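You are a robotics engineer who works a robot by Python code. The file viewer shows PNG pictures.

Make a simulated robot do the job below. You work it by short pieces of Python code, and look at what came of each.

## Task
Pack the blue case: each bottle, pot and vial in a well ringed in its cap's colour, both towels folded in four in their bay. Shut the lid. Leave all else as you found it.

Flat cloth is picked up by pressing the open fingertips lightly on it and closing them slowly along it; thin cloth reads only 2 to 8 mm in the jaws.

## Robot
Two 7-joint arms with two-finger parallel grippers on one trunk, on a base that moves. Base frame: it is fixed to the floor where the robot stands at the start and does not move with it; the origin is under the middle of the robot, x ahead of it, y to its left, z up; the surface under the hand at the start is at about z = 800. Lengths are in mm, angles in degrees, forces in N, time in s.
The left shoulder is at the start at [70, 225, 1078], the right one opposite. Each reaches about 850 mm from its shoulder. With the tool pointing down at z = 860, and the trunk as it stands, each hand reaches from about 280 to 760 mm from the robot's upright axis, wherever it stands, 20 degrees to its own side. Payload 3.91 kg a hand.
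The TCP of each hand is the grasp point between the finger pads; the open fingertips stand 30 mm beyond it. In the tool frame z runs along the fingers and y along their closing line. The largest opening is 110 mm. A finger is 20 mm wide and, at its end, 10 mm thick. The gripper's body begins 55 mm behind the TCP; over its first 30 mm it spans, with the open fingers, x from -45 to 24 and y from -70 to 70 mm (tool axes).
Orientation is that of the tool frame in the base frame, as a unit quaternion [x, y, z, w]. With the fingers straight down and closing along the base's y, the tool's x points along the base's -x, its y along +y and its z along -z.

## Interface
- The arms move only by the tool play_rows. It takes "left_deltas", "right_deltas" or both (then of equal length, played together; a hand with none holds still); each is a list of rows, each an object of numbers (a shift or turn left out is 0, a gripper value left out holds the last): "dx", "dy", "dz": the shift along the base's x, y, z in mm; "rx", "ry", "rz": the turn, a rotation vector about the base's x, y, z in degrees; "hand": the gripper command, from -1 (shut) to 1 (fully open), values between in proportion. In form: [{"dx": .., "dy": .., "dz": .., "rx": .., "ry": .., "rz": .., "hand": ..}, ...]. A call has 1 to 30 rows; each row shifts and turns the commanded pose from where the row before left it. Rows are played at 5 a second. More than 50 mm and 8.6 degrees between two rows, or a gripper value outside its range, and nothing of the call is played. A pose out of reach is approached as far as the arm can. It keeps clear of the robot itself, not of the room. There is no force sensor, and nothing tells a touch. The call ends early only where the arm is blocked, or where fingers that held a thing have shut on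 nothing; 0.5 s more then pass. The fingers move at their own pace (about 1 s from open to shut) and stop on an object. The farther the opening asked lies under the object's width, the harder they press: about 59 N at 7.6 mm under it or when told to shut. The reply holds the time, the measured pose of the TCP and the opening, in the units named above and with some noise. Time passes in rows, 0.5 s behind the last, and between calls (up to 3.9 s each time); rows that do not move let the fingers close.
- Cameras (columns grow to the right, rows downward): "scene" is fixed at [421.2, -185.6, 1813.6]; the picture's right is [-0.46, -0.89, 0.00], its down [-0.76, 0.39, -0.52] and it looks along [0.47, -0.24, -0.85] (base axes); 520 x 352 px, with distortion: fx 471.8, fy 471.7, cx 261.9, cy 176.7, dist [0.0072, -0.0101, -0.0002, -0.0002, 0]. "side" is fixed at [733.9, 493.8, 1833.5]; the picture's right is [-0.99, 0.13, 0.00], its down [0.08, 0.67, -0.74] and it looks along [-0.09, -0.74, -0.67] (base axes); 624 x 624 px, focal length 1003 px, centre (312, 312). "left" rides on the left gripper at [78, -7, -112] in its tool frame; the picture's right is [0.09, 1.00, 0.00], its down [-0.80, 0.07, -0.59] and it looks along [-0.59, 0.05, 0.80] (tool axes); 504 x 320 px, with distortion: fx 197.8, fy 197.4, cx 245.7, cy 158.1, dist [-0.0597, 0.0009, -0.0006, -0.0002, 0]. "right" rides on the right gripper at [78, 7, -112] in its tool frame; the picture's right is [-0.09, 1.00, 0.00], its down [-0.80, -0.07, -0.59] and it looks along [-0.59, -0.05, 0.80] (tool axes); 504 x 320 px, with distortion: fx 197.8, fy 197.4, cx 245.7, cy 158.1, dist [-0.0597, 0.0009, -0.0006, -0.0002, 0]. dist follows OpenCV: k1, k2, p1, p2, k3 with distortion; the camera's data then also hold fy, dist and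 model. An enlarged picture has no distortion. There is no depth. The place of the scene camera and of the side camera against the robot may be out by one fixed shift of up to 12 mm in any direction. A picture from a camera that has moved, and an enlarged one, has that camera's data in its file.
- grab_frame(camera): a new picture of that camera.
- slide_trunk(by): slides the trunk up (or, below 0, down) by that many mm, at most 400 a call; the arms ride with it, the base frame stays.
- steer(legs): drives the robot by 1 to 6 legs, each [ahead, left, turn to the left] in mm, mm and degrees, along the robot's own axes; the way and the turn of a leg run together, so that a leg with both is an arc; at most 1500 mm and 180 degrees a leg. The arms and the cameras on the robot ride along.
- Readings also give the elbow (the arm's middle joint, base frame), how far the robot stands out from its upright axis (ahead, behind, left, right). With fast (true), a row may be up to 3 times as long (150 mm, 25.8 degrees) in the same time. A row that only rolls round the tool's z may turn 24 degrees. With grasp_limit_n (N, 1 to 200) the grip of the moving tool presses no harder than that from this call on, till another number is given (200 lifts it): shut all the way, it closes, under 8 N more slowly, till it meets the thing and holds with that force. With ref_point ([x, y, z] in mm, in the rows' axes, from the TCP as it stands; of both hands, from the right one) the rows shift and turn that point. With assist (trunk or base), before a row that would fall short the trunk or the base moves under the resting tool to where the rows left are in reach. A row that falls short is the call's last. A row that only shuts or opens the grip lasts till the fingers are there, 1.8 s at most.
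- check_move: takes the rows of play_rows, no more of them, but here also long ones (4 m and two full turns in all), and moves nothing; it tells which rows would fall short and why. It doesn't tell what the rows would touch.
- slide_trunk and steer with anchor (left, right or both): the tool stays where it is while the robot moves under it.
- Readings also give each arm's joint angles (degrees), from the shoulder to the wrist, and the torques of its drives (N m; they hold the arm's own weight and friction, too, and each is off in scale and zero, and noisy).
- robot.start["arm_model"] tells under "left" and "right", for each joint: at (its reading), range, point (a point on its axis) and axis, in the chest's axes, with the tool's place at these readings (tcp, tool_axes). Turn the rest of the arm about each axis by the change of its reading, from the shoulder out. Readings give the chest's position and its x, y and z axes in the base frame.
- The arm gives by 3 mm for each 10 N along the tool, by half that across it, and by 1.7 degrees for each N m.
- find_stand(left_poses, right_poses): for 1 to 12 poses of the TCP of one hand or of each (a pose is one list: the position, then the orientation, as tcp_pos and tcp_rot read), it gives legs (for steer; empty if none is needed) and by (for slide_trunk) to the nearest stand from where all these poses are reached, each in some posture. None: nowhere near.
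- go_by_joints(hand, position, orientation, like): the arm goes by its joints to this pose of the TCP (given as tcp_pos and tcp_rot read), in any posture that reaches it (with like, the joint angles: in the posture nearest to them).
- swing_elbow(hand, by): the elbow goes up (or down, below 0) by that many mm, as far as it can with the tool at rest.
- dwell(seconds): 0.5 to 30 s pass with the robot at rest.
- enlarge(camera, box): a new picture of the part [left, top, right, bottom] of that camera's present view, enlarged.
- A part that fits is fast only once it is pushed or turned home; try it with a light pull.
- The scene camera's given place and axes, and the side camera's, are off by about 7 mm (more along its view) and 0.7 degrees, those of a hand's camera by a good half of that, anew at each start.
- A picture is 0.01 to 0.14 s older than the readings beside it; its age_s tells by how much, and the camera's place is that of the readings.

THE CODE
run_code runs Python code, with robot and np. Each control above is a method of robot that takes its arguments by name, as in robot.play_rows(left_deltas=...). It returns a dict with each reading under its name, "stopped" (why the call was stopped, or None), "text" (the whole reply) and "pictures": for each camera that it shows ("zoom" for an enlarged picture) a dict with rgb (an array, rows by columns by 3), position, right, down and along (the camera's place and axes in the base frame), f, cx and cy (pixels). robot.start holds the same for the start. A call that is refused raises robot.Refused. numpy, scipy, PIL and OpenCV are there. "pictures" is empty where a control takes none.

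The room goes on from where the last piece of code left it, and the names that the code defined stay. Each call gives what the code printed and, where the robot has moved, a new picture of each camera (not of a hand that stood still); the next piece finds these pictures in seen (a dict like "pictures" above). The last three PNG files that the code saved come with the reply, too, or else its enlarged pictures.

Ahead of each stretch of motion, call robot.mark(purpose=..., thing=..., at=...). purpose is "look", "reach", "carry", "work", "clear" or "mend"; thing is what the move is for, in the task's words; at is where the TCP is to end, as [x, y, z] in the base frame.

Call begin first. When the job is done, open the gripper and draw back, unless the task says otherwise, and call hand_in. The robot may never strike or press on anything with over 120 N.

Request:
begin()

```text
The code runs in /workdir/runs/start0.
time: 0.0
left_tcp_pos: [440.4, -54.8, 1178.3]
left_tcp_rot: [-0.002, 1.0, 0.002, 0.0]
left_gripper_width: 110.0
left_joint angles: [167.4, -9.9, -140.9, 75.7, -17.1, 88.2, -156.7]
left_joint torques: [9.63, 7.94, -0.34, -8.5, -0.08, 0.09, -0.03]
left_elbow: [149.0, 161.0, 1360.0]
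right_tcp_pos: [409.7, -478.4, 1085.9]
right_tcp_rot: [0.0, 1.0, 0.0, 0.0]
right_gripper_width: 110.0
right_joint angles: [-6.3, 145.5, 0.3, 86.7, -83.8, 55.4, 93.5]
right_joint torques: [9.18, 11.0, 4.06, -5.71, -0.02, -0.08, 0.02]
right_elbow: [117.0, -395.0, 1321.0]
trunk travel left (down, up): [-573.0, 367.0]
robot x, y, heading: [2.9, 0.7, -0.1]
stands out: [490.0, 260.0, 290.0, 550.0]
chest position: [3.4, -2.3, 1077.3]
chest axes: [[1.0, 0.0, -0.0031], [0.0, 1.0, 0.0021], [0.0031, -0.0021, 1.0]]
at 0 s; pictures: scene, right, left, side
```

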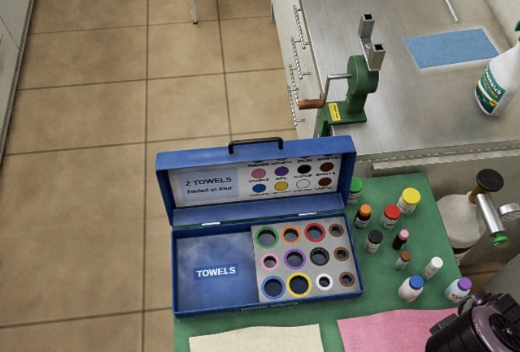

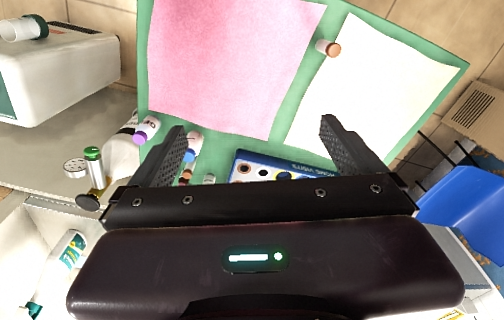

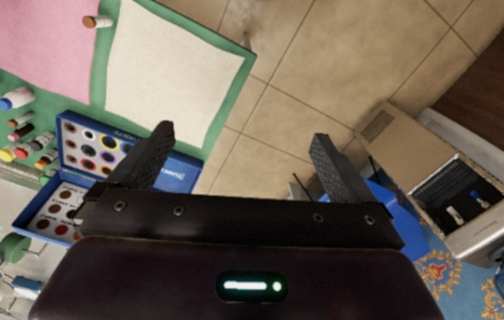

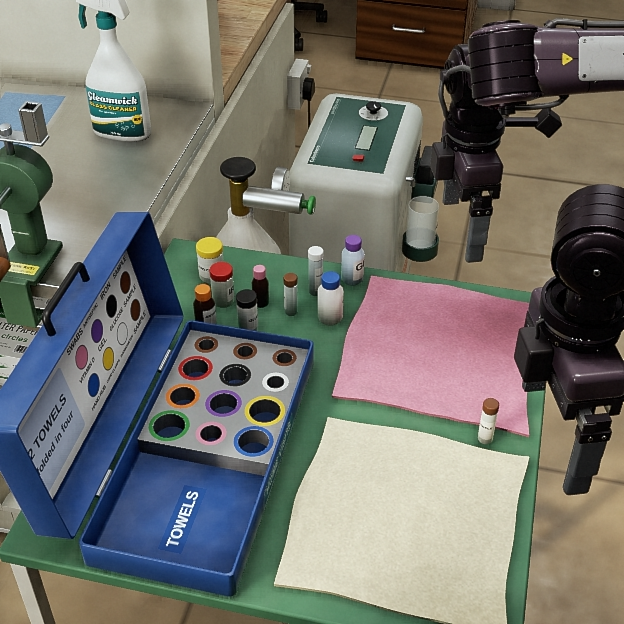

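```python
from PIL import Image
import cv2
s=robot.start
print(s.keys())
for k,p in s['pictures'].items():
    print(k,{a:(b if a!='rgb' else b.shape) for a,b in p.items()})
print(s['arm_model'])
Z={}
def zoom(cam,box,name):
    r=robot.enlarge(camera=cam,box=box)
    p=r['pictures']['zoom']; Z[name]=p
    Image.fromarray(p['rgb']).save(name+'.png')
    print(name,{a:(b if a!='rgb' else b.shape) for a,b in p.items()})
    return p
zoom('scene',[330,160,500,320],'sc_bot')
zoom('side',[170,210,390,350],'sd_bot')
zoom('side',[120,310,330,490],'sd_wells')
```

```text
dict_keys(['stopped', 'text', 'time', 'left_tcp_pos', 'left_tcp_rot', 'left_gripper_width', 'left_joint angles', 'left_joint torques', 'left_elbow', 'right_tcp_pos', 'right_tcp_rot', 'right_gripper_width', 'right_joint angles', 'right_joint torques', 'right_elbow', 'trunk travel left (down, up)', 'robot x, y, heading', 'stands out', 'chest position', 'chest axes', 'pictures', 'arm_model'])
scene {'position': array([ 421.2, -185.6, 1813.6]), 'right': array([-0.457 , -0.8895,  0.    ]), 'down': array([-0.758 ,  0.3895, -0.5232]), 'along': array([ 0.4654, -0.2391, -0.8522]), 'f': 471.8, 'cx': 261.9, 'cy': 176.7, 'fy': 471.7, 'dist': array([ 0.0072, -0.0101, -0.0002, -0.0002,  0.    ]), 'model': 'radial', 'age_s': 0.052, 'rgb': (352, 520, 3)}
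right {'position': array([ 331. , -471.3, 1197.4]), 'right': array([8.870e-02, 9.961e-01, 3.000e-04]), 'down': array([ 0.801 , -0.0715,  0.5943]), 'along': array([ 0.5921, -0.0525, -0.8042]), 'f': 197.8, 'cx': 245.7, 'cy': 158.1, 'fy': 197.4, 'dist': array([-0.0597,  0.0009, -0.0006, -0.0002,  0.    ]), 'model': 'radial', 'age_s': 0.017, 'rgb': (320, 504, 3)}
left {'position': array([ 361.8,  -62.9, 1288.8]), 'right': array([-0.0911,  0.9958,  0.0027]), 'down': array([0.8007, 0.0717, 0.5949]), 'along': array([ 0.5921,  0.0564, -0.8038]), 'f': 197.8, 'cx': 245.7, 'cy': 158.1, 'fy': 197.4, 'dist': array([-0.0597,  0.0009, -0.0006, -0.0002,  0.    ]), 'model': 'radial', 'age_s': 0.044, 'rgb': (320, 504, 3)}
side {'position': array([ 733.9,  493.8, 1833.5]), 'right': array([-0.992 ,  0.1263,  0.    ]), 'down': array([ 0.0847,  0.6654, -0.7417]), 'along': array([-0.0937, -0.7357, -0.6708]), 'f': 1003.4, 'cx': 312.0, 'cy': 312.0, 'age_s': 0.049, 'rgb': (624, 624, 3)}
{'left': {'at': [167.43, -9.94, -140.9, 75.69, -17.08, 88.19, -156.74], 'range': [[-66.0, 170.0], [-23.0, 147.0], [-147.0, 147.0], [2.0, 144.0], [-84.0, 84.0], [-115.0, 115.0], [-172.0, 172.0]], 'point': [[66.6, 157.3, 0.1], [66.6, 227.3, -0.1], [85.6, 211.9, 86.5], [144.7, 163.7, 283.2], [362.9, -20.3, 296.0], [431.9, -49.6, 294.1], [432.3, -49.7, 239.1]], 'axis': [[0.0, -1.0, 0.0021], [-0.9767, 0.0005, 0.2145], [-0.2113, 0.1705, -0.9624], [0.6447, 0.7644, -0.0061], [-0.0232, 0.0115, -0.9997], [0.3918, 0.9201, 0.0015], [-0.0059, 0.0008, 1.0]], 'slides': [False, False, False, False, False, False, False], 'tcp': [433.1, -49.8, 104.1], 'tool_axes': [[-1.0, -0.0033, -0.0059], [-0.0033, 1.0, -0.0009], [0.0059, -0.0008, -1.0]]}, 'right': {'at': [-6.29, 145.49, 0.34, 86.68, -83.84, 55.39, 93.51], 'range': [[-66.0, 170.0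], [-23.0, 147.0], [-147.0, 147.0], [2.0, 144.0], [-84.0, 84.0], [-115.0, 115.0], [-172.0, 172.0]], 'point': [[66.6, -152.7, 0.7], [66.6, -222.7, 0.9], [74.5, -273.6, 74.7], [112.8, -392.1, 245.0], [397.9, -411.4, 245.7], [401.8, -473.1, 203.3], [402.1, -473.3, 148.3]], 'axis': [[0.0, -1.0, 0.0021], [-0.9943, 0.0002, 0.1064], [0.0877, -0.5648, 0.8206], [0.0544, 0.8252, 0.5622], [0.0299, -0.5641, 0.8252], [0.9981, 0.0606, 0.0053], [0.0055, -0.0034, -1.0]], 'slides': [False, False, False, False, False, False, False], 'tcp': [402.9, -473.8, 13.3], 'tool_axes': [[-1.0, 0.0006, -0.0055], [0.0007, 1.0, -0.0034], [0.0055, -0.0034, -1.0]]}}
sc_bot {'position': array([ 421.2, -185.6, 1813.6]), 'right': array([-0.457 , -0.8895,  0.    ]), 'down': array([-0.758 ,  0.3895, -0.5232]), 'along': array([ 0.4654, -0.2391, -0.8522]), 'f': 1041.1, 'cx': -60.5, 'cy': 36.8, 'age_s': 0.052, 'rgb': (353, 520, 3)}
sd_bot {'position': array([ 733.9,  493.8, 1833.5]), 'right': array([-0.992 ,  0.1263,  0.    ]), 'down': array([ 0.0847,  0.6654, -0.7417]), 'along': array([-0.0937, -0.7357, -0.6708]), 'f': 2846.1, 'cx': 402.8, 'cy': 402.8, 'age_s': 0.049, 'rgb': (624, 624, 3)}
sd_wells {'position': array([ 733.9,  493.8, 1833.5]), 'right': array([-0.992 ,  0.1263,  0.    ]), 'down': array([ 0.0847,  0.6654, -0.7417]), 'along': array([-0.0937, -0.7357, -0.6708]), 'f': 2981.6, 'cx': 570.5, 'cy': 50.5, 'age_s': 0.049, 'rgb': (624, 624, 3)}
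at 0 s; pictures: sc_bot.png, sd_bot.png, sd_wells.png
```

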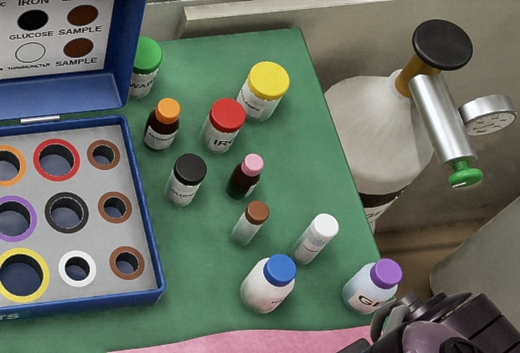

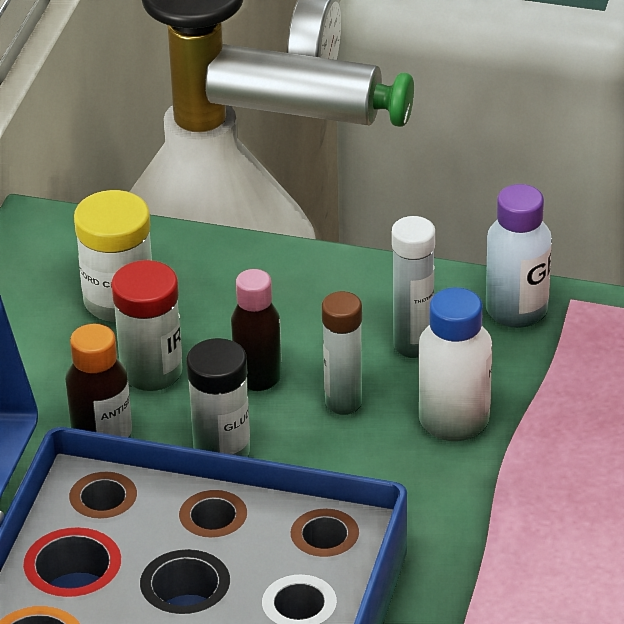

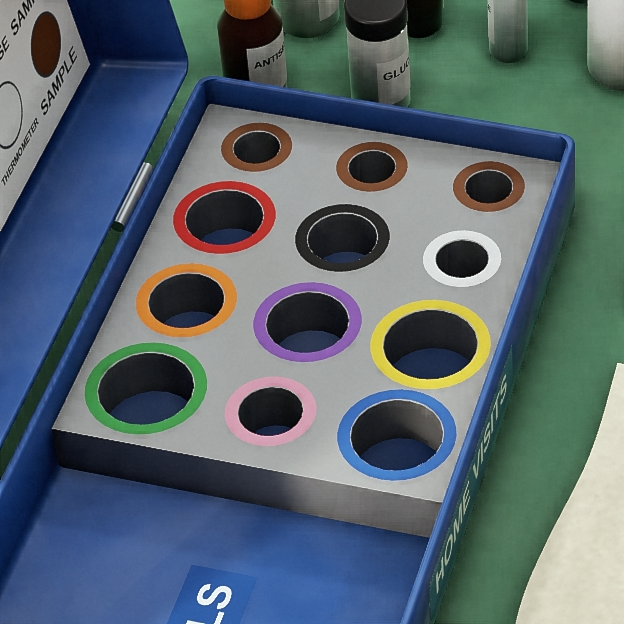

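```python
zoom('scene',[150,125,380,330],'sc_case')
zoom('side',[0,200,330,620],'sd_case')
zoom('side',[270,260,600,624],'sd_tow')
```

```text
sc_case {'position': array([ 421.2, -185.6, 1813.6]), 'right': array([-0.457 , -0.8895,  0.    ]), 'down': array([-0.758 ,  0.3895, -0.5232]), 'along': array([ 0.4654, -0.2391, -0.8522]), 'f': 812.7, 'cx': 254.6, 'cy': 89.0, 'age_s': 0.052, 'rgb': (353, 520, 3)}
sd_case {'position': array([ 733.9,  493.8, 1833.5]), 'right': array([-0.992 ,  0.1263,  0.    ]), 'down': array([ 0.0847,  0.6654, -0.7417]), 'along': array([-0.0937, -0.7357, -0.6708]), 'f': 1490.8, 'cx': 463.5, 'cy': 166.4, 'age_s': 0.049, 'rgb': (624, 624, 3)}
sd_tow {'position': array([ 733.9,  493.8, 1833.5]), 'right': array([-0.992 ,  0.1263,  0.    ]), 'down': array([ 0.0847,  0.6654, -0.7417]), 'along': array([-0.0937, -0.7357, -0.6708]), 'f': 1720.2, 'cx': 101.1, 'cy': 89.1, 'age_s': 0.049, 'rgb': (624, 624, 3)}
at 0 s; pictures: sc_case.png, sd_case.png, sd_tow.png
```

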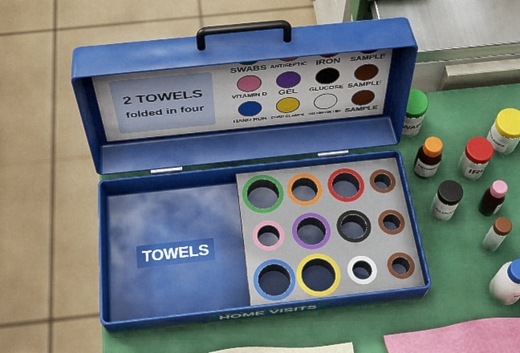

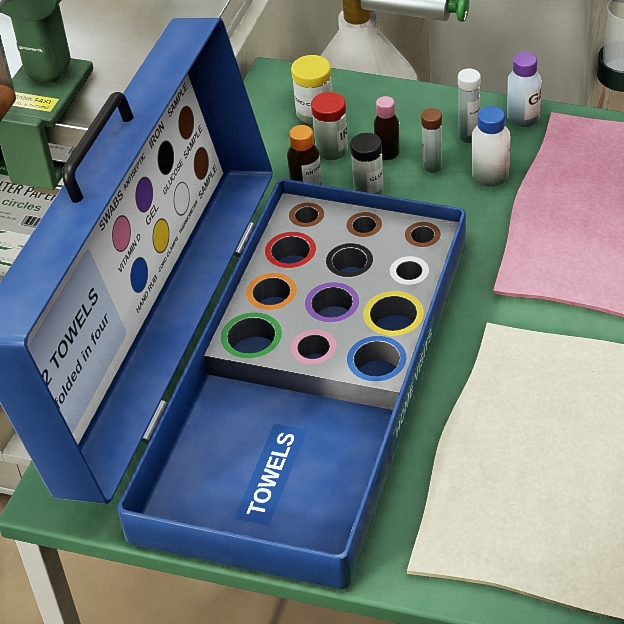

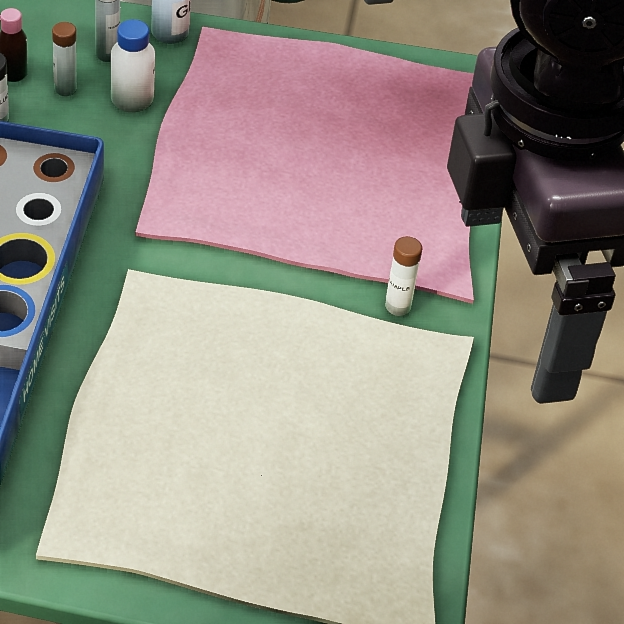

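```python
zoom('left',[0,0,260,260],'l_a')
zoom('right',[110,0,480,210],'r_a')
zoom('scene',[290,140,400,230],'sc_green')
```

```text
l_a {'position': array([ 361.8,  -62.9, 1288.8]), 'right': array([-0.0911,  0.9958,  0.0027]), 'down': array([0.8007, 0.0717, 0.5949]), 'along': array([ 0.5921,  0.0564, -0.8038]), 'f': 201.7, 'cx': 343.2, 'cy': 197.3, 'age_s': 0.044, 'rgb': (319, 504, 3)}
r_a {'position': array([ 331. , -471.3, 1197.4]), 'right': array([8.870e-02, 9.961e-01, 3.000e-04]), 'down': array([ 0.801 , -0.0715,  0.5943]), 'along': array([ 0.5921, -0.0525, -0.8042]), 'f': 232.9, 'cx': 172.4, 'cy': 236.7, 'age_s': 0.017, 'rgb': (319, 504, 3)}
sc_green {'position': array([ 421.2, -185.6, 1813.6]), 'right': array([-0.457 , -0.8895,  0.    ]), 'down': array([-0.758 ,  0.3895, -0.5232]), 'along': array([ 0.4654, -0.2391, -0.8522]), 'f': 1850.4, 'cx': -66.0, 'cy': 143.8, 'age_s': 0.052, 'rgb': (353, 520, 3)}
at 0 s; pictures: l_a.png, r_a.png, sc_green.png
```

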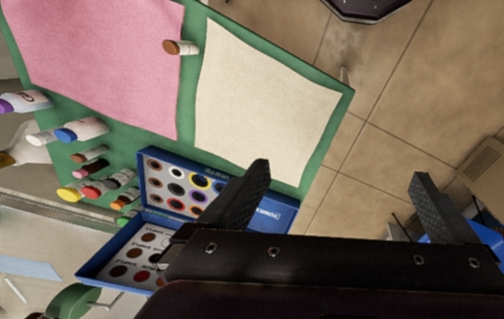

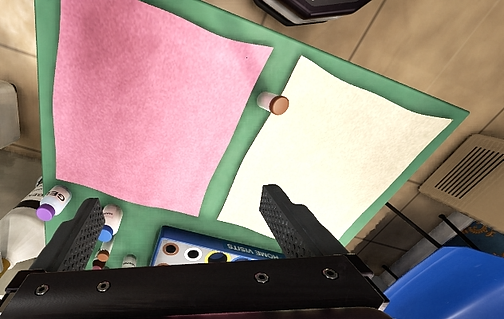

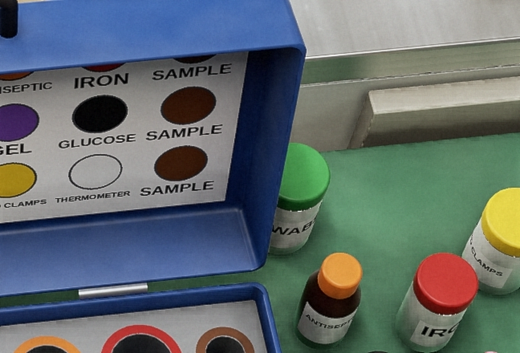

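```python
from scipy.spatial.transform import Rotation as R
from scipy.optimize import least_squares
np.set_printoptions(precision=1,suppress=True,linewidth=160)
def camR(p): return np.array([p['right'],p['down'],p['along']],float)
def K(p): return np.array([[p['f'],0,p['cx']],[0,p.get('fy',p['f']),p['cy']],[0,0,1.]])
def D(p): return np.array(p.get('dist',np.zeros(5)),float)
def ray(p,uv):
    n=cv2.undistortPoints(np.array(uv,float).reshape(-1,1,2),K(p),D(p)).reshape(-1,2)
    d=np.c_[n,np.ones(len(n))]@camR(p)
    d/=np.linalg.norm(d,axis=1)[:,None]
    return d[0] if np.ndim(uv)==1 else d
def proj(p,X):
    X=np.array(X,float); Y=(X.reshape(-1,3)-p['position'])@camR(p).T
    u,_=cv2.projectPoints(Y,np.zeros(3),np.zeros(3),K(p),D(p)); u=u.reshape(-1,2)
    return u[0] if X.ndim==1 else u
def onz(p,uv,z):
    d=ray(p,uv); o=np.array(p['position'])
    t=(z-o[2])/d[...,2]
    return o+d*np.array(t)[...,None]
def tri(obs):
    A=np.zeros((3,3));b=np.zeros(3)
    for p,uv in obs:
        d=ray(p,uv);M=np.eye(3)-np.outer(d,d);A+=M;b+=M@p['position']
    X=np.linalg.solve(A,b)
    e=[np.linalg.norm(np.cross(X-p['position'],ray(p,uv))) for p,uv in obs]
    return X,np.round(e,1)
obs={
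'yellow':[('sc_bot',(268,79)),('sd_bot',(112,211))],
'red':[('sc_bot',(227,113)),('sd_bot',(145,279))],
'orange':[('sc_bot',(168,108)),('sd_bot',(93,336))],
'black':[('sc_bot',(190,167)),('sd_bot',(217,356))],
'pink':[('sc_bot',(253,162)),('sd_bot',(253,279))],
'brown1':[('sc_bot',(257,211)),('sd_bot',(342,304))],
'white':[('sc_bot',(325,224)),('sd_bot',(413,228))],
'blue':[('sc_bot',(281,267)),('sd_bot',(456,303))],
'purple':[('sc_bot',(387,271)),('sd_bot',(521,196))],
'w_green':[('sc_case',(263,193)),('sd_wells',(146,387))],
'w_orange':[('sc_case',(304,189)),('sd_wells',(186,300))],
'w_red':[('sc_case',(345,185)),('sd_wells',(224,217))],
'w_b1':[('sc_case',(382,181)),('sd_wells',(256,147))],
'w_pink':[('sc_case',(268,235)),('sd_wells',(270,411))],
'w_purple':[('sc_case',(311,230)),('sd_wells',(307,321))],
'w_black':[('sc_case',(353,226)),('sd_wells',(342,237))],
'w_b2':[('sc_case',(391,222)),('sd_wells',(372,166))],
'w_blue':[('sc_case',(273,279)),('sd_wells',(397,434))],
'w_yellow':[('sc_case',(317,274)),('sd_wells',(430,344))],
'w_white':[('sc_case',(362,269)),('sd_wells',(462,258))],
'w_b3':[('sc_case',(401,265)),('sd_wells',(488,186))],
}
P0={}
for k,v in obs.items():
    X,e=tri([(Z[n],uv) for n,uv in v]); P0[k]=X; print(k,X,e)
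S=s['pictures']
for k,o in {'cream_fl':[(S['scene'],(190,337)),(Z['sd_tow'],(37,556))],'cream_fr':[(S['scene'],(319,324)),(Z['sd_tow'],(129,270))],'pink_fl':[(S['scene'],(337,319)),(Z['sd_tow'],(136,234))],
 'cream_nr':[(Z['r_a'],(301,55)),(Z['sd_tow'],(473,337))],'pink_nl':[(Z['r_a'],(273,47)),(Z['sd_tow'],(473,299))],'brown2':[(Z['r_a'],(280,105)),(Z['sd_tow'],(408,245)),(Z['l_a'],(169,46))],
 'cream_nl':[(Z['r_a'],(454,118)),(Z['l_a'],(343,96))],'pink_fr':[(Z['r_a'],(56,179)),(Z['sd_tow'],(202,28))],
 'case_fl_top':[(Z['sc_case'],(102,325)),(Z['sd_case'],(348,562))],'case_fr_top':[(Z['sc_case'],(430,289)),(Z['sd_case'],(464,211))],
 'case_bl_top':[(Z['sc_case'],(100,182)),(Z['sd_case'],(121,510))],'case_br_top':[(Z['sc_case'],(400,152)),(Z['sd_case'],(283,183))],
 'lid_tl':[(Z['sc_case'],(75,77)),(Z['sd_case'],(26,344))],'lid_tr':[(Z['sc_case'],(415,47)),(Z['sd_case'],(220,19))],
 }.items():
    X,e=tri(o);P0[k]=X;print(k,X,e)
```

```text
yellow [ 735.2 -728.2  875.7] [2.2 2.2]
red [ 721.2 -666.2  877.6] [1.8 1.8]
orange [ 750.  -612.1  887.4] [2.1 2.1]
black [ 688.4 -598.5  879.1] [1.9 1.9]
pink [ 664.7 -656.4  879.7] [2.2 2.2]
brown1 [ 620.8 -628.5  881.3] [2.2 2.2]
white [ 578.4 -671.3  893.6] [1.9 1.9]
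blue [ 563.9 -610.5  891.2] [2. 2.]
purple [ 516.7 -694.7  890.8] [2.1 2.1]
w_green [ 807.3 -396.2  842.4] [1.9 1.9]
w_orange [ 788.1 -446.5  842.2] [2. 2.]
w_red [ 768.7 -497.1  842.3] [2.2 2.2]
w_b1 [ 751.7 -543.5  841.2] [2. 2.]
w_pink [ 753.6 -375.3  842.3] [2.2 2.2]
w_purple [ 734.4 -426.9  842.1] [2. 2.]
w_black [ 714.9 -477.1  842.3] [2.3 2.3]
w_b2 [ 697.6 -523.2  841.5] [2.1 2.1]
w_blue [ 699.7 -353.9  843.9] [2.1 2.1]
w_yellow [ 680.7 -405.1  843. ] [2.1 2.1]
w_white [ 661.2 -458.2  841.1] [2. 2.]
w_b3 [ 644.  -504.4  840. ] [2.2 2.2]
cream_fl [ 692.5 -158.8  814.9] [2.3 2.3]
cream_fr [ 594.4 -408.4  813.8] [2.5 2.5]
pink_fl [ 584.6 -446.5  814.3] [1.2 1.2]
cream_nr [ 341.1 -306.7  815.7] [5.5 5.5]
pink_nl [ 329.9 -343.9  815.2] [5.7 5.7]
brown2 [ 386.6 -347.6  876.7] [5.5 7.9 2.7]
cream_nl [438.8 -54.  809.3] [5.6 5.6]
pink_fr [ 482.4 -699.6  802.2] [8. 8.]
case_fl_top [ 738.9 -147.   854.8] [1.6 1.6]
case_fr_top [ 601.2 -515.7  853.5] [3.9 3.9]
case_bl_top [ 910.3 -212.8  859. ] [1.7 1.7]
case_br_top [ 773.  -583.7  848.9] [0.7 0.7]
lid_tl [ 950.2 -229.9 1040.8] [0.4 0.4]
lid_tr [ 811.6 -594.2 1040.9] [2.3 2.3]
at 0 s; pictures: none, as the robot has not moved
```

```python
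from scipy.ndimage import map_coordinates, gaussian_filter
def zoomat(cam,X,half,pic=None):
    if pic is None: pic=robot.grab_frame(camera=cam)['pictures'][cam]
    u=proj(pic,X);H,W=pic['rgb'].shape[:2]
    hw=half;hh=half*H/W
    l=int(np.clip(u[0]-hw,0,W-2*hw));t=int(np.clip(u[1]-hh,0,H-2*hh))
    return robot.enlarge(camera=cam,box=[l,t,int(l+2*hw),int(t+2*hh)])['pictures']['zoom']
def samp(p,X):
    u=proj(p,X.reshape(-1,3));im=p['rgb'].astype(float)
    out=np.stack([map_coordinates(im[...,c],[u[:,1]-.5,u[:,0]-.5],order=1,cval=np.nan) for c in range(3)],-1)
    return out.reshape(X.shape[:-1]+(3,))
TH=np.radians(-20.6); U=np.array([np.cos(TH),np.sin(TH),0]); V=np.array([-np.sin(TH),np.cos(TH),0]); EZ=np.array([0,0,1.])
def T(X): X=np.array(X,float); return np.stack([X@U,X@V,X[...,2]],-1)
def B(u,v=None,z=None):
    if v is None: u,v,z=u
    return u*U+v*V+z*EZ
def rect(p,z,u0,u1,v0,v1,s=2,grid=50):
    uu=np.arange(u1,u0,-1/s);vv=np.arange(v1,v0,-1/s)
    G=uu[:,None,None]*U+vv[None,:,None]*V+z*EZ
    im=np.nan_to_num(samp(p,G))
    im[((G-p['position'])@p['along'])<1]=0
    im=np.ascontiguousarray(im.astype(np.uint8))
    if grid:
        for a in range(int(np.ceil(u0/grid)*grid),int(u1),grid):
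            y=int((u1-a)*s);cv2.line(im,(0,y),(12,y),(255,255,0),1);cv2.putText(im,str(a),(14,y+4),0,.4,(255,255,0),1)
            for b in range(int(np.ceil(v0/grid)*grid),int(v1),grid):
                cv2.drawMarker(im,(int((v1-b)*s),y),(255,0,0),0,6,1)
        for b in range(int(np.ceil(v0/grid)*grid),int(v1),grid):
            x=int((v1-b)*s);cv2.putText(im,str(b),(x-14,12),0,.4,(255,255,0),1)
    return im
def save(im,n): Image.fromarray(im).save(n+'.png')
for k,X in P0.items(): print(k,T(X))
for uv in [(330,15),(345,24),(375,22),(415,0)]: print('base L',onz(Z['l_a'],uv,0),onz(Z['l_a'],uv,300))
for uv in [(255,0),(285,27),(325,22),(365,0)]: print('base R',onz(Z['r_a'],uv,0),onz(Z['r_a'],uv,300))
save(rect(S['side'],812,380,1080,-560,180,1.3),'a')
save(rect(S['scene'],812,380,1080,-560,180,1.3),'b')
save(rect(S['right'],800,380,1080,-560,180,1.3),'c')
```

```text
yellow [ 944.4 -423.   875.7]
red [ 909.5 -369.9  877.6]
orange [ 917.4 -309.1  887.4]
black [ 855.  -318.   879.1]
pink [ 853.2 -380.6  879.7]
brown1 [ 802.2 -369.9  881.3]
white [ 777.6 -424.9  893.6]
blue [ 742.7 -373.1  891.2]
purple [ 728.1 -468.5  890.8]
w_green [895.1 -86.8 842.4]
w_orange [ 894.8 -140.7  842.2]
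w_red [ 894.4 -194.8  842.3]
w_b1 [ 894.9 -244.3  841.2]
w_pink [837.4 -86.2 842.3]
w_purple [ 837.7 -141.2  842.1]
w_black [ 837.1 -195.1  842.3]
w_b2 [ 837.1 -244.4  841.5]
w_blue [779.5 -85.1 843.9]
w_yellow [ 779.7 -139.7  843. ]
w_white [ 780.2 -196.2  841.1]
w_b3 [ 780.3 -245.5  840. ]
cream_fl [704.1  95.  814.9]
cream_fr [ 700.1 -173.2  813.8]
pink_fl [ 704.4 -212.3  814.3]
cream_nr [ 427.2 -167.1  815.7]
pink_nl [ 429.8 -205.9  815.2]
brown2 [ 484.2 -189.3  876.7]
cream_nl [429.8 103.8 809.3]
pink_fr [ 697.7 -485.2  802.2]
case_fl_top [743.4 122.3 854.8]
case_fr_top [ 744.2 -271.2  853.5]
case_bl_top [927.  121.1 859. ]
case_br_top [ 928.9 -274.4  848.9]
lid_tl [ 970.3  119.1 1040.8]
lid_tr [ 968.8 -270.7 1040.9]
base L [ 241.1 -133.6    0. ] [ 269.2 -117.1  300. ]
base L [267.  -59.3   0. ] [289.1 -60.1 300. ]
base L [246.5  84.6   0. ] [273.3  50.2 300. ]
base L [153.7 254.2   0. ] [202.2 180.4 300. ]
base R [ 169.  -153.7    0. ] [ 209.6 -233.3  300. ]
base R [253.9 -30.1   0. ] [ 273.2 -140.6  300. ]
base R [252.9 118.7   0. ] [272.5 -29.1 300. ]
base R [204.6 246.4   0. ] [236.3  66.6 300. ]
at 0 s; pictures: a.png, b.png, c.png
```

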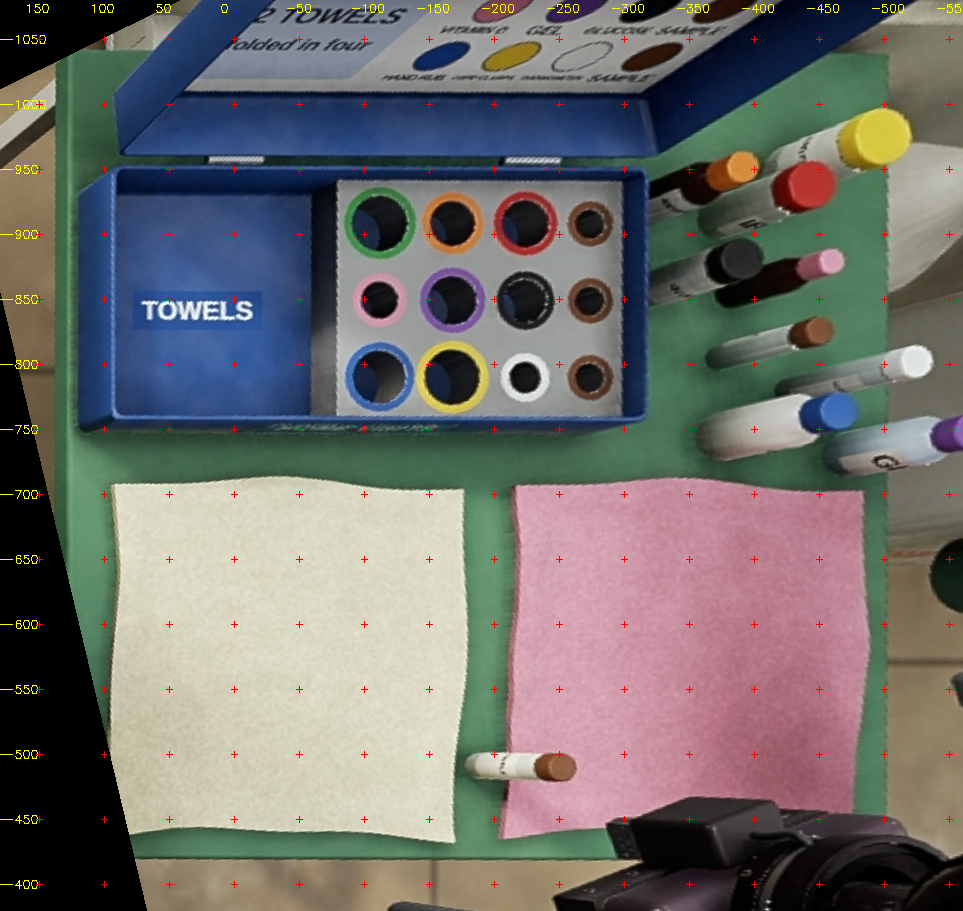

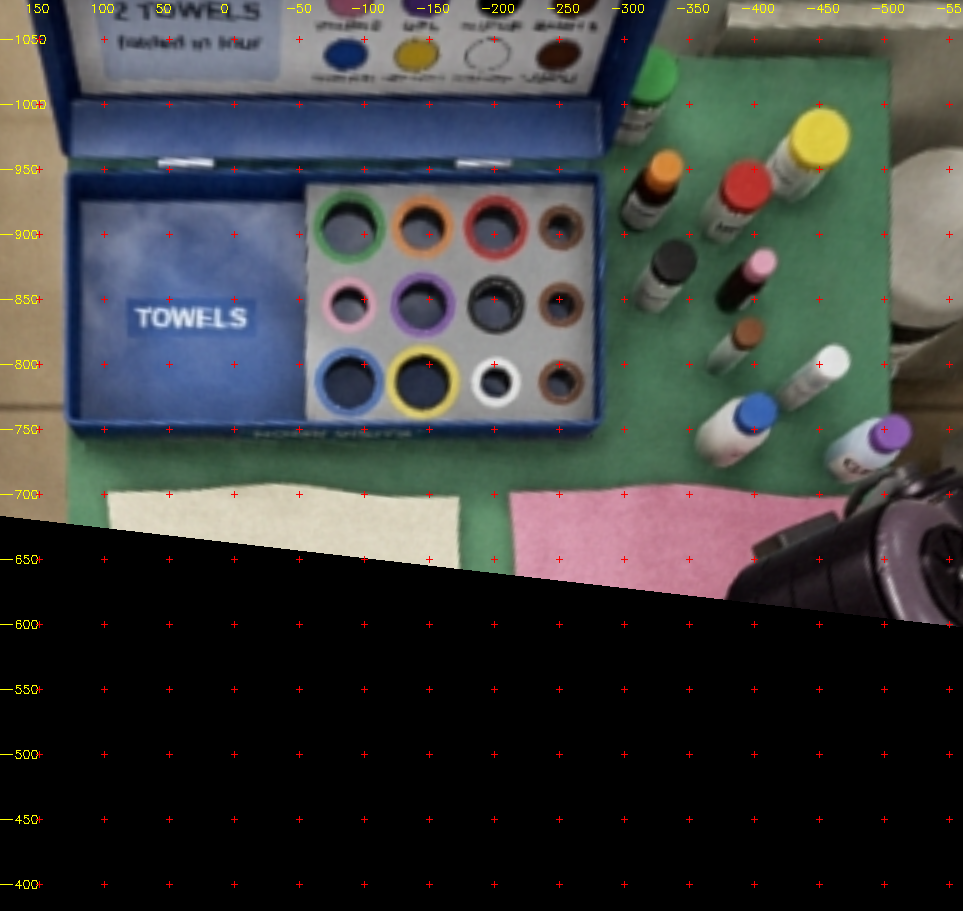

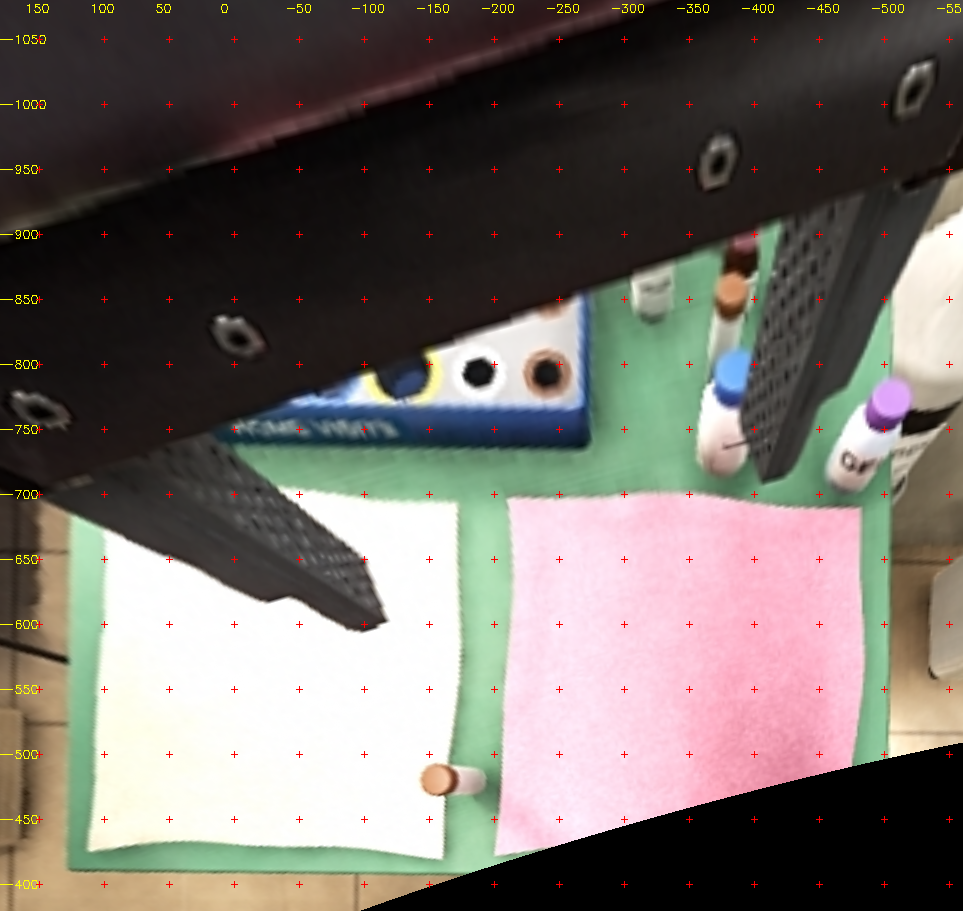

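```python
def toolpose(r,h): return np.array(r[h+'_tcp_pos'],float),R.from_quat(r[h+'_tcp_rot'])
def draw(p,pts,col=(255,0,0),im=None,sz=8):
    if im is None: im=np.ascontiguousarray(p['rgb'].copy())
    for u in proj(p,np.array(pts).reshape(-1,3)):
        if np.all(np.abs(u)<5000): cv2.drawMarker(im,(int(round(u[0]-.5)),int(round(u[1]-.5))),col,0,sz,1)
    return im
def tips(r,h):
    p,q=toolpose(r,h);w=r[h+'_gripper_width']/2
    L=[[sx*10,sy*(w+t),z] for sx in(-1,1) for sy in(-1,1) for t in (0,10) for z in (30,)]+[[sx*10,sy*w,0] for sx in(-1,1) for sy in(-1,1)]
    return p+q.apply(L)
def big(im,k=2): return cv2.resize(im,None,fx=k,fy=k,interpolation=cv2.INTER_CUBIC)
a=robot.enlarge(camera='right',box=[120,110,230,200])['pictures']['zoom']
b=robot.enlarge(camera='right',box=[300,100,410,190])['pictures']['zoom']
Z['rf1']=a;Z['rf2']=b
save(big(np.vstack([draw(a,tips(s,'right')),draw(b,tips(s,'right'))]),1.6),'a')
c=robot.enlarge(camera='side',box=[425,165,530,270])['pictures']['zoom']
d=robot.enlarge(camera='side',box=[519,395,624,500])['pictures']['zoom']
Z['sfr']=c;Z['sfl']=d
save(np.hstack([draw(c,tips(s,'right')),draw(d,tips(s,'left'))]),'b')
save(np.hstack([rect(S['left'],80,-100,600,-400,400,.8),rect(S['right'],80,-100,600,-400,400,.8)]),'c')
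```

```text
at 0 s; pictures: a.png, b.png, c.png
```

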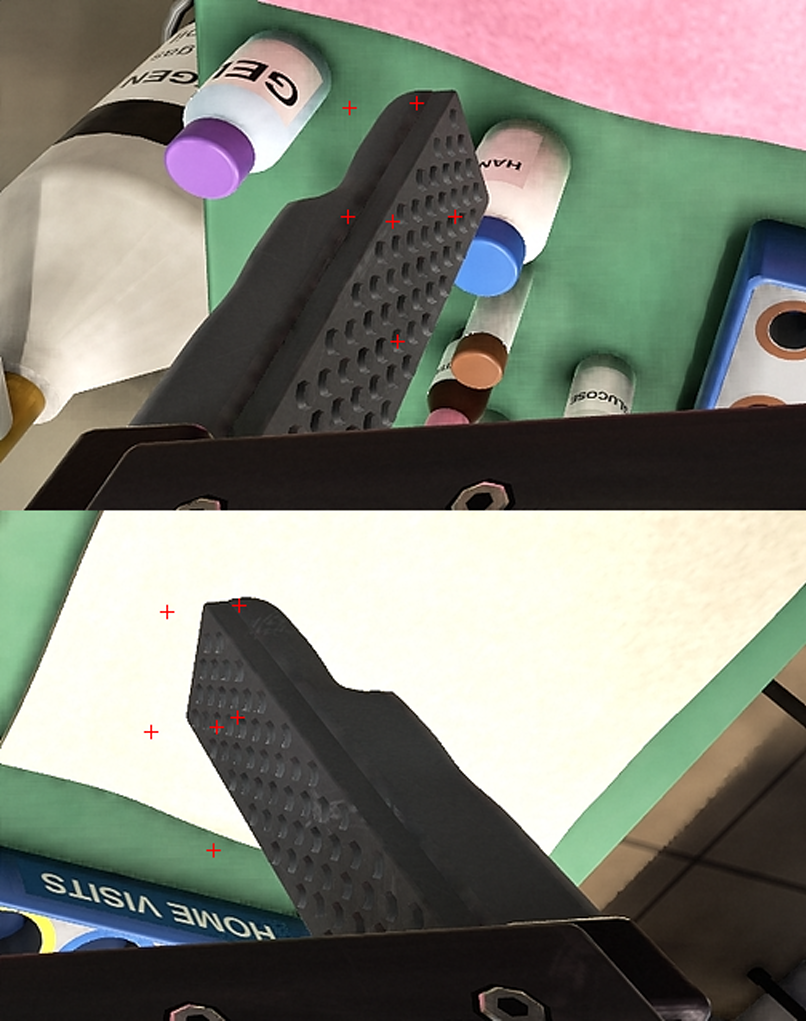

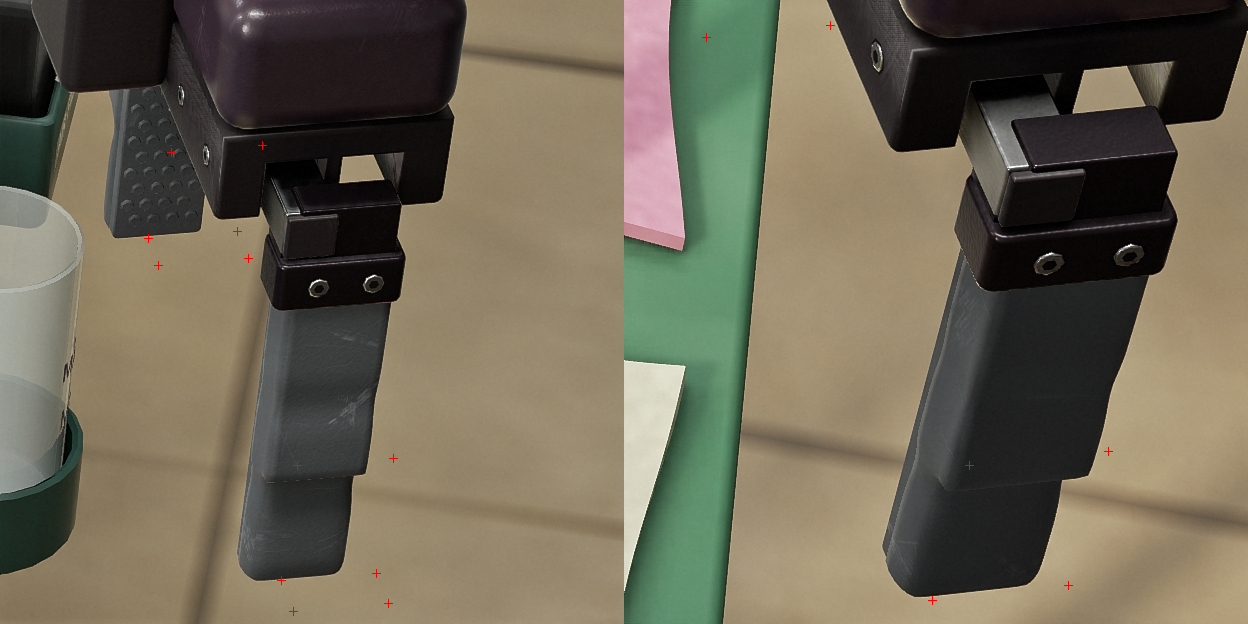

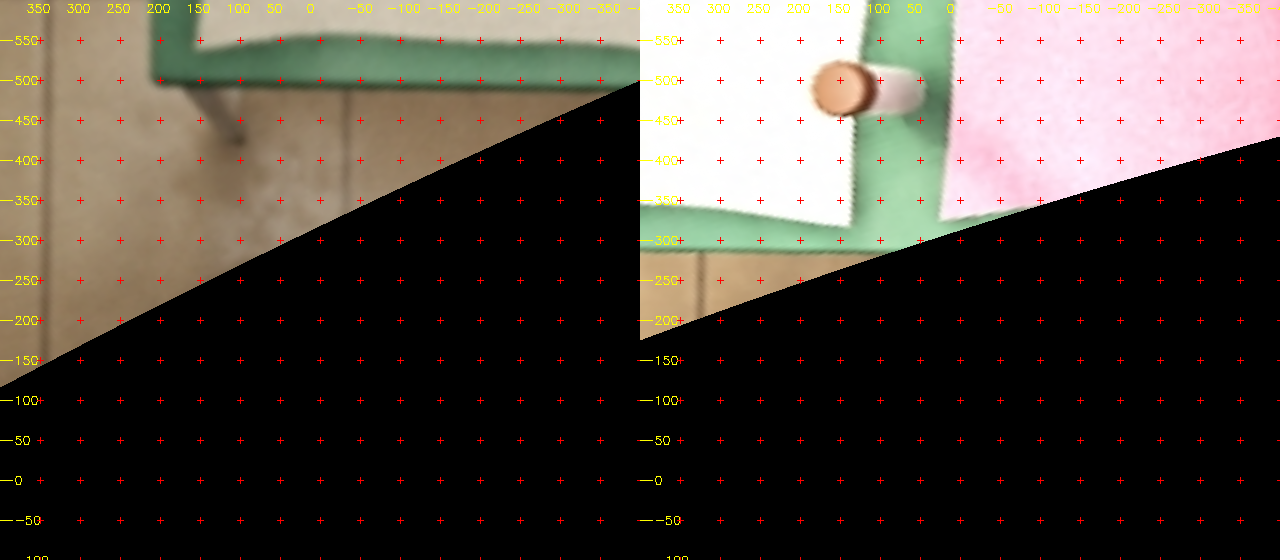

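```python
CAL={c:np.zeros(6) for c in ('scene','side','left','right')}
def cor(p,cam=None,d=None):
    if d is None: d=CAL[cam or p['cam']]
    M=camR(p); u_,_,vt=np.linalg.svd(M); M=u_@vt
    q=dict(p); q['position']=np.array(p['position'])+M.T@d[:3]
    M2=R.from_rotvec(np.radians(d[3:])).as_matrix()@M
    q['right'],q['down'],q['along']=M2
    return q
for n,c in dict(sc_bot='scene',sc_case='scene',sc_green='scene',sd_bot='side',sd_wells='side',sd_case='side',sd_tow='side',sfr='side',sfl='side',l_a='left',r_a='right',rf1='right',rf2='right').items(): Z[n]['cam']=c
for c in S: S[c]['cam']=c
def zm(cam,box):
    p=robot.enlarge(camera=cam,box=[int(b) for b in box])['pictures']['zoom'];p['cam']=cam;return p
def fitcircle(pts,r0=None):
    c=pts.mean(0); r=np.linalg.norm(pts-c,axis=1).mean()
    f=least_squares(lambda x:np.linalg.norm(pts-x[:2],axis=1)-x[2],[*c,r],loss='cauchy',f_scale=.25)
    return f.x,f.fun
def ringfit(p,c,r,win=3.,n=72,fixr=False):
    c=np.array(c,float)
    for it in range(3):
        a=np.arange(n)*2*np.pi/n; d=np.c_[np.cos(a),np.sin(a),0*a]; rr=np.arange(r-win,r+win,.1)
        G=c+d[:,None,:]*rr[None,:,None]; I=samp(p,G)
        I=gaussian_filter(I,(0,3,0),mode='nearest'); g=np.linalg.norm(np.gradient(I,axis=1),axis=2)
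        ok=~np.isnan(g).any(1); g=np.nan_to_num(g); k=g.argmax(1); ok&=(k>2)&(k<len(rr)-3)
        if ok.sum()<12: return None
        pts=(c+d*rr[k][:,None])[ok,:2]
        if fixr:
            f=least_squares(lambda x:np.linalg.norm(pts-x,axis=1)-r,c[:2],loss='cauchy',f_scale=.25);x=[*f.x,r];res=f.fun
        else: x,res=fitcircle(pts)
        c[:2]=x[:2]; r=x[2]; win=max(1.5,win*.6)
    return c,r,(np.abs(res)<.4).sum()/n
RW=dict(green=26,orange=22,red=23.5,b1=16.5,pink=19.5,purple=23.5,black=21,b2=16.5,blue=25,yellow=26,white=17.5,b3=16.5)
Z['sc_w']=zm('scene',[245,215,365,305])
OBS=[]
for k,r in RW.items():
    out=[]
    for n in ('sd_wells','sc_w'):
        p=Z[n];c=onz(p,proj(p,P0['w_'+k]),842)
        if n=='sd_wells': c=onz(p,obs['w_'+k][1][1],842)
        else: c=onz(Z['sc_case'],obs['w_'+k][0][1],842)
        f=ringfit(p,c,r); OBS.append((p,proj(p,f[0]),'w_'+k,1))
        g=ringfit(p,f[0],f[1]-6,2.5)
        out+=[T(f[0]),round(f[1],2),round(f[2],2),round(g[1],2)]
    print(k,*out)
Z['lf1']=zm('left',[120,110,230,200]);Z['lf2']=zm('left',[290,120,400,210])
Z['l_b']=zm('left',[0,70,150,220]);Z['l_c']=zm('left',[40,0,270,130])
save(big(np.vstack([Z['lf1']['rgb'],Z['lf2']['rgb']]),1.6),'a')
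save(big(np.vstack([Z['l_b']['rgb'],Z['l_c']['rgb']]),2),'b')
save(np.hstack([rect(Z['l_a'],80,-100,600,-400,400,.8),rect(Z['r_a'],80,-100,600,-400,400,.8)]),'c')
```

```text
green [897.1 -87.5 842. ] 26.76 1.0 20.8 [892.1 -86.5 842. ] 26.9 1.0 20.84
orange [ 896.9 -141.9  842. ] 22.81 1.0 16.85 [ 892.1 -141.1  842. ] 22.93 1.0 16.97
red [ 896.7 -196.2  842. ] 23.77 1.0 17.79 [ 892.  -195.8  842. ] 23.88 1.0 17.84
b1 [ 896.5 -244.6  842. ] 16.9 1.0 10.91 [ 891.9 -244.4  842. ] 16.98 1.0 10.88
pink [839.7 -87.4 842. ] 19.98 1.0 13.96 [834.4 -86.5 842. ] 20.07 1.0 14.08
purple [ 839.5 -141.8  842. ] 24.33 1.0 18.31 [ 834.4 -141.2  842. ] 24.44 1.0 18.38
black [ 839.3 -196.1  842. ] 21.8 1.0 15.85 [ 834.3 -195.8  842. ] 21.88 1.0 16.12
b2 [ 839.1 -244.5  842. ] 16.89 1.0 10.9 [ 834.3 -244.5  842. ] 16.98 1.0 10.89
blue [782.2 -87.3 842. ] 25.76 1.0 19.79 [776.7 -86.5 842. ] 25.91 1.0 19.84
yellow [ 782.1 -141.6  842. ] 26.86 1.0 20.8 [ 776.7 -141.2  842. ] 27.0 1.0 20.95
white [ 781.9 -196.   842. ] 18.02 1.0 12.01 [ 776.7 -195.8  842. ] 18.09 1.0 12.12
b3 [ 781.7 -244.4  842. ] 16.92 1.0 10.9 [ 776.6 -244.5  842. ] 16.98 1.0 10.89
at 0 s; pictures: a.png, b.png, c.png
```

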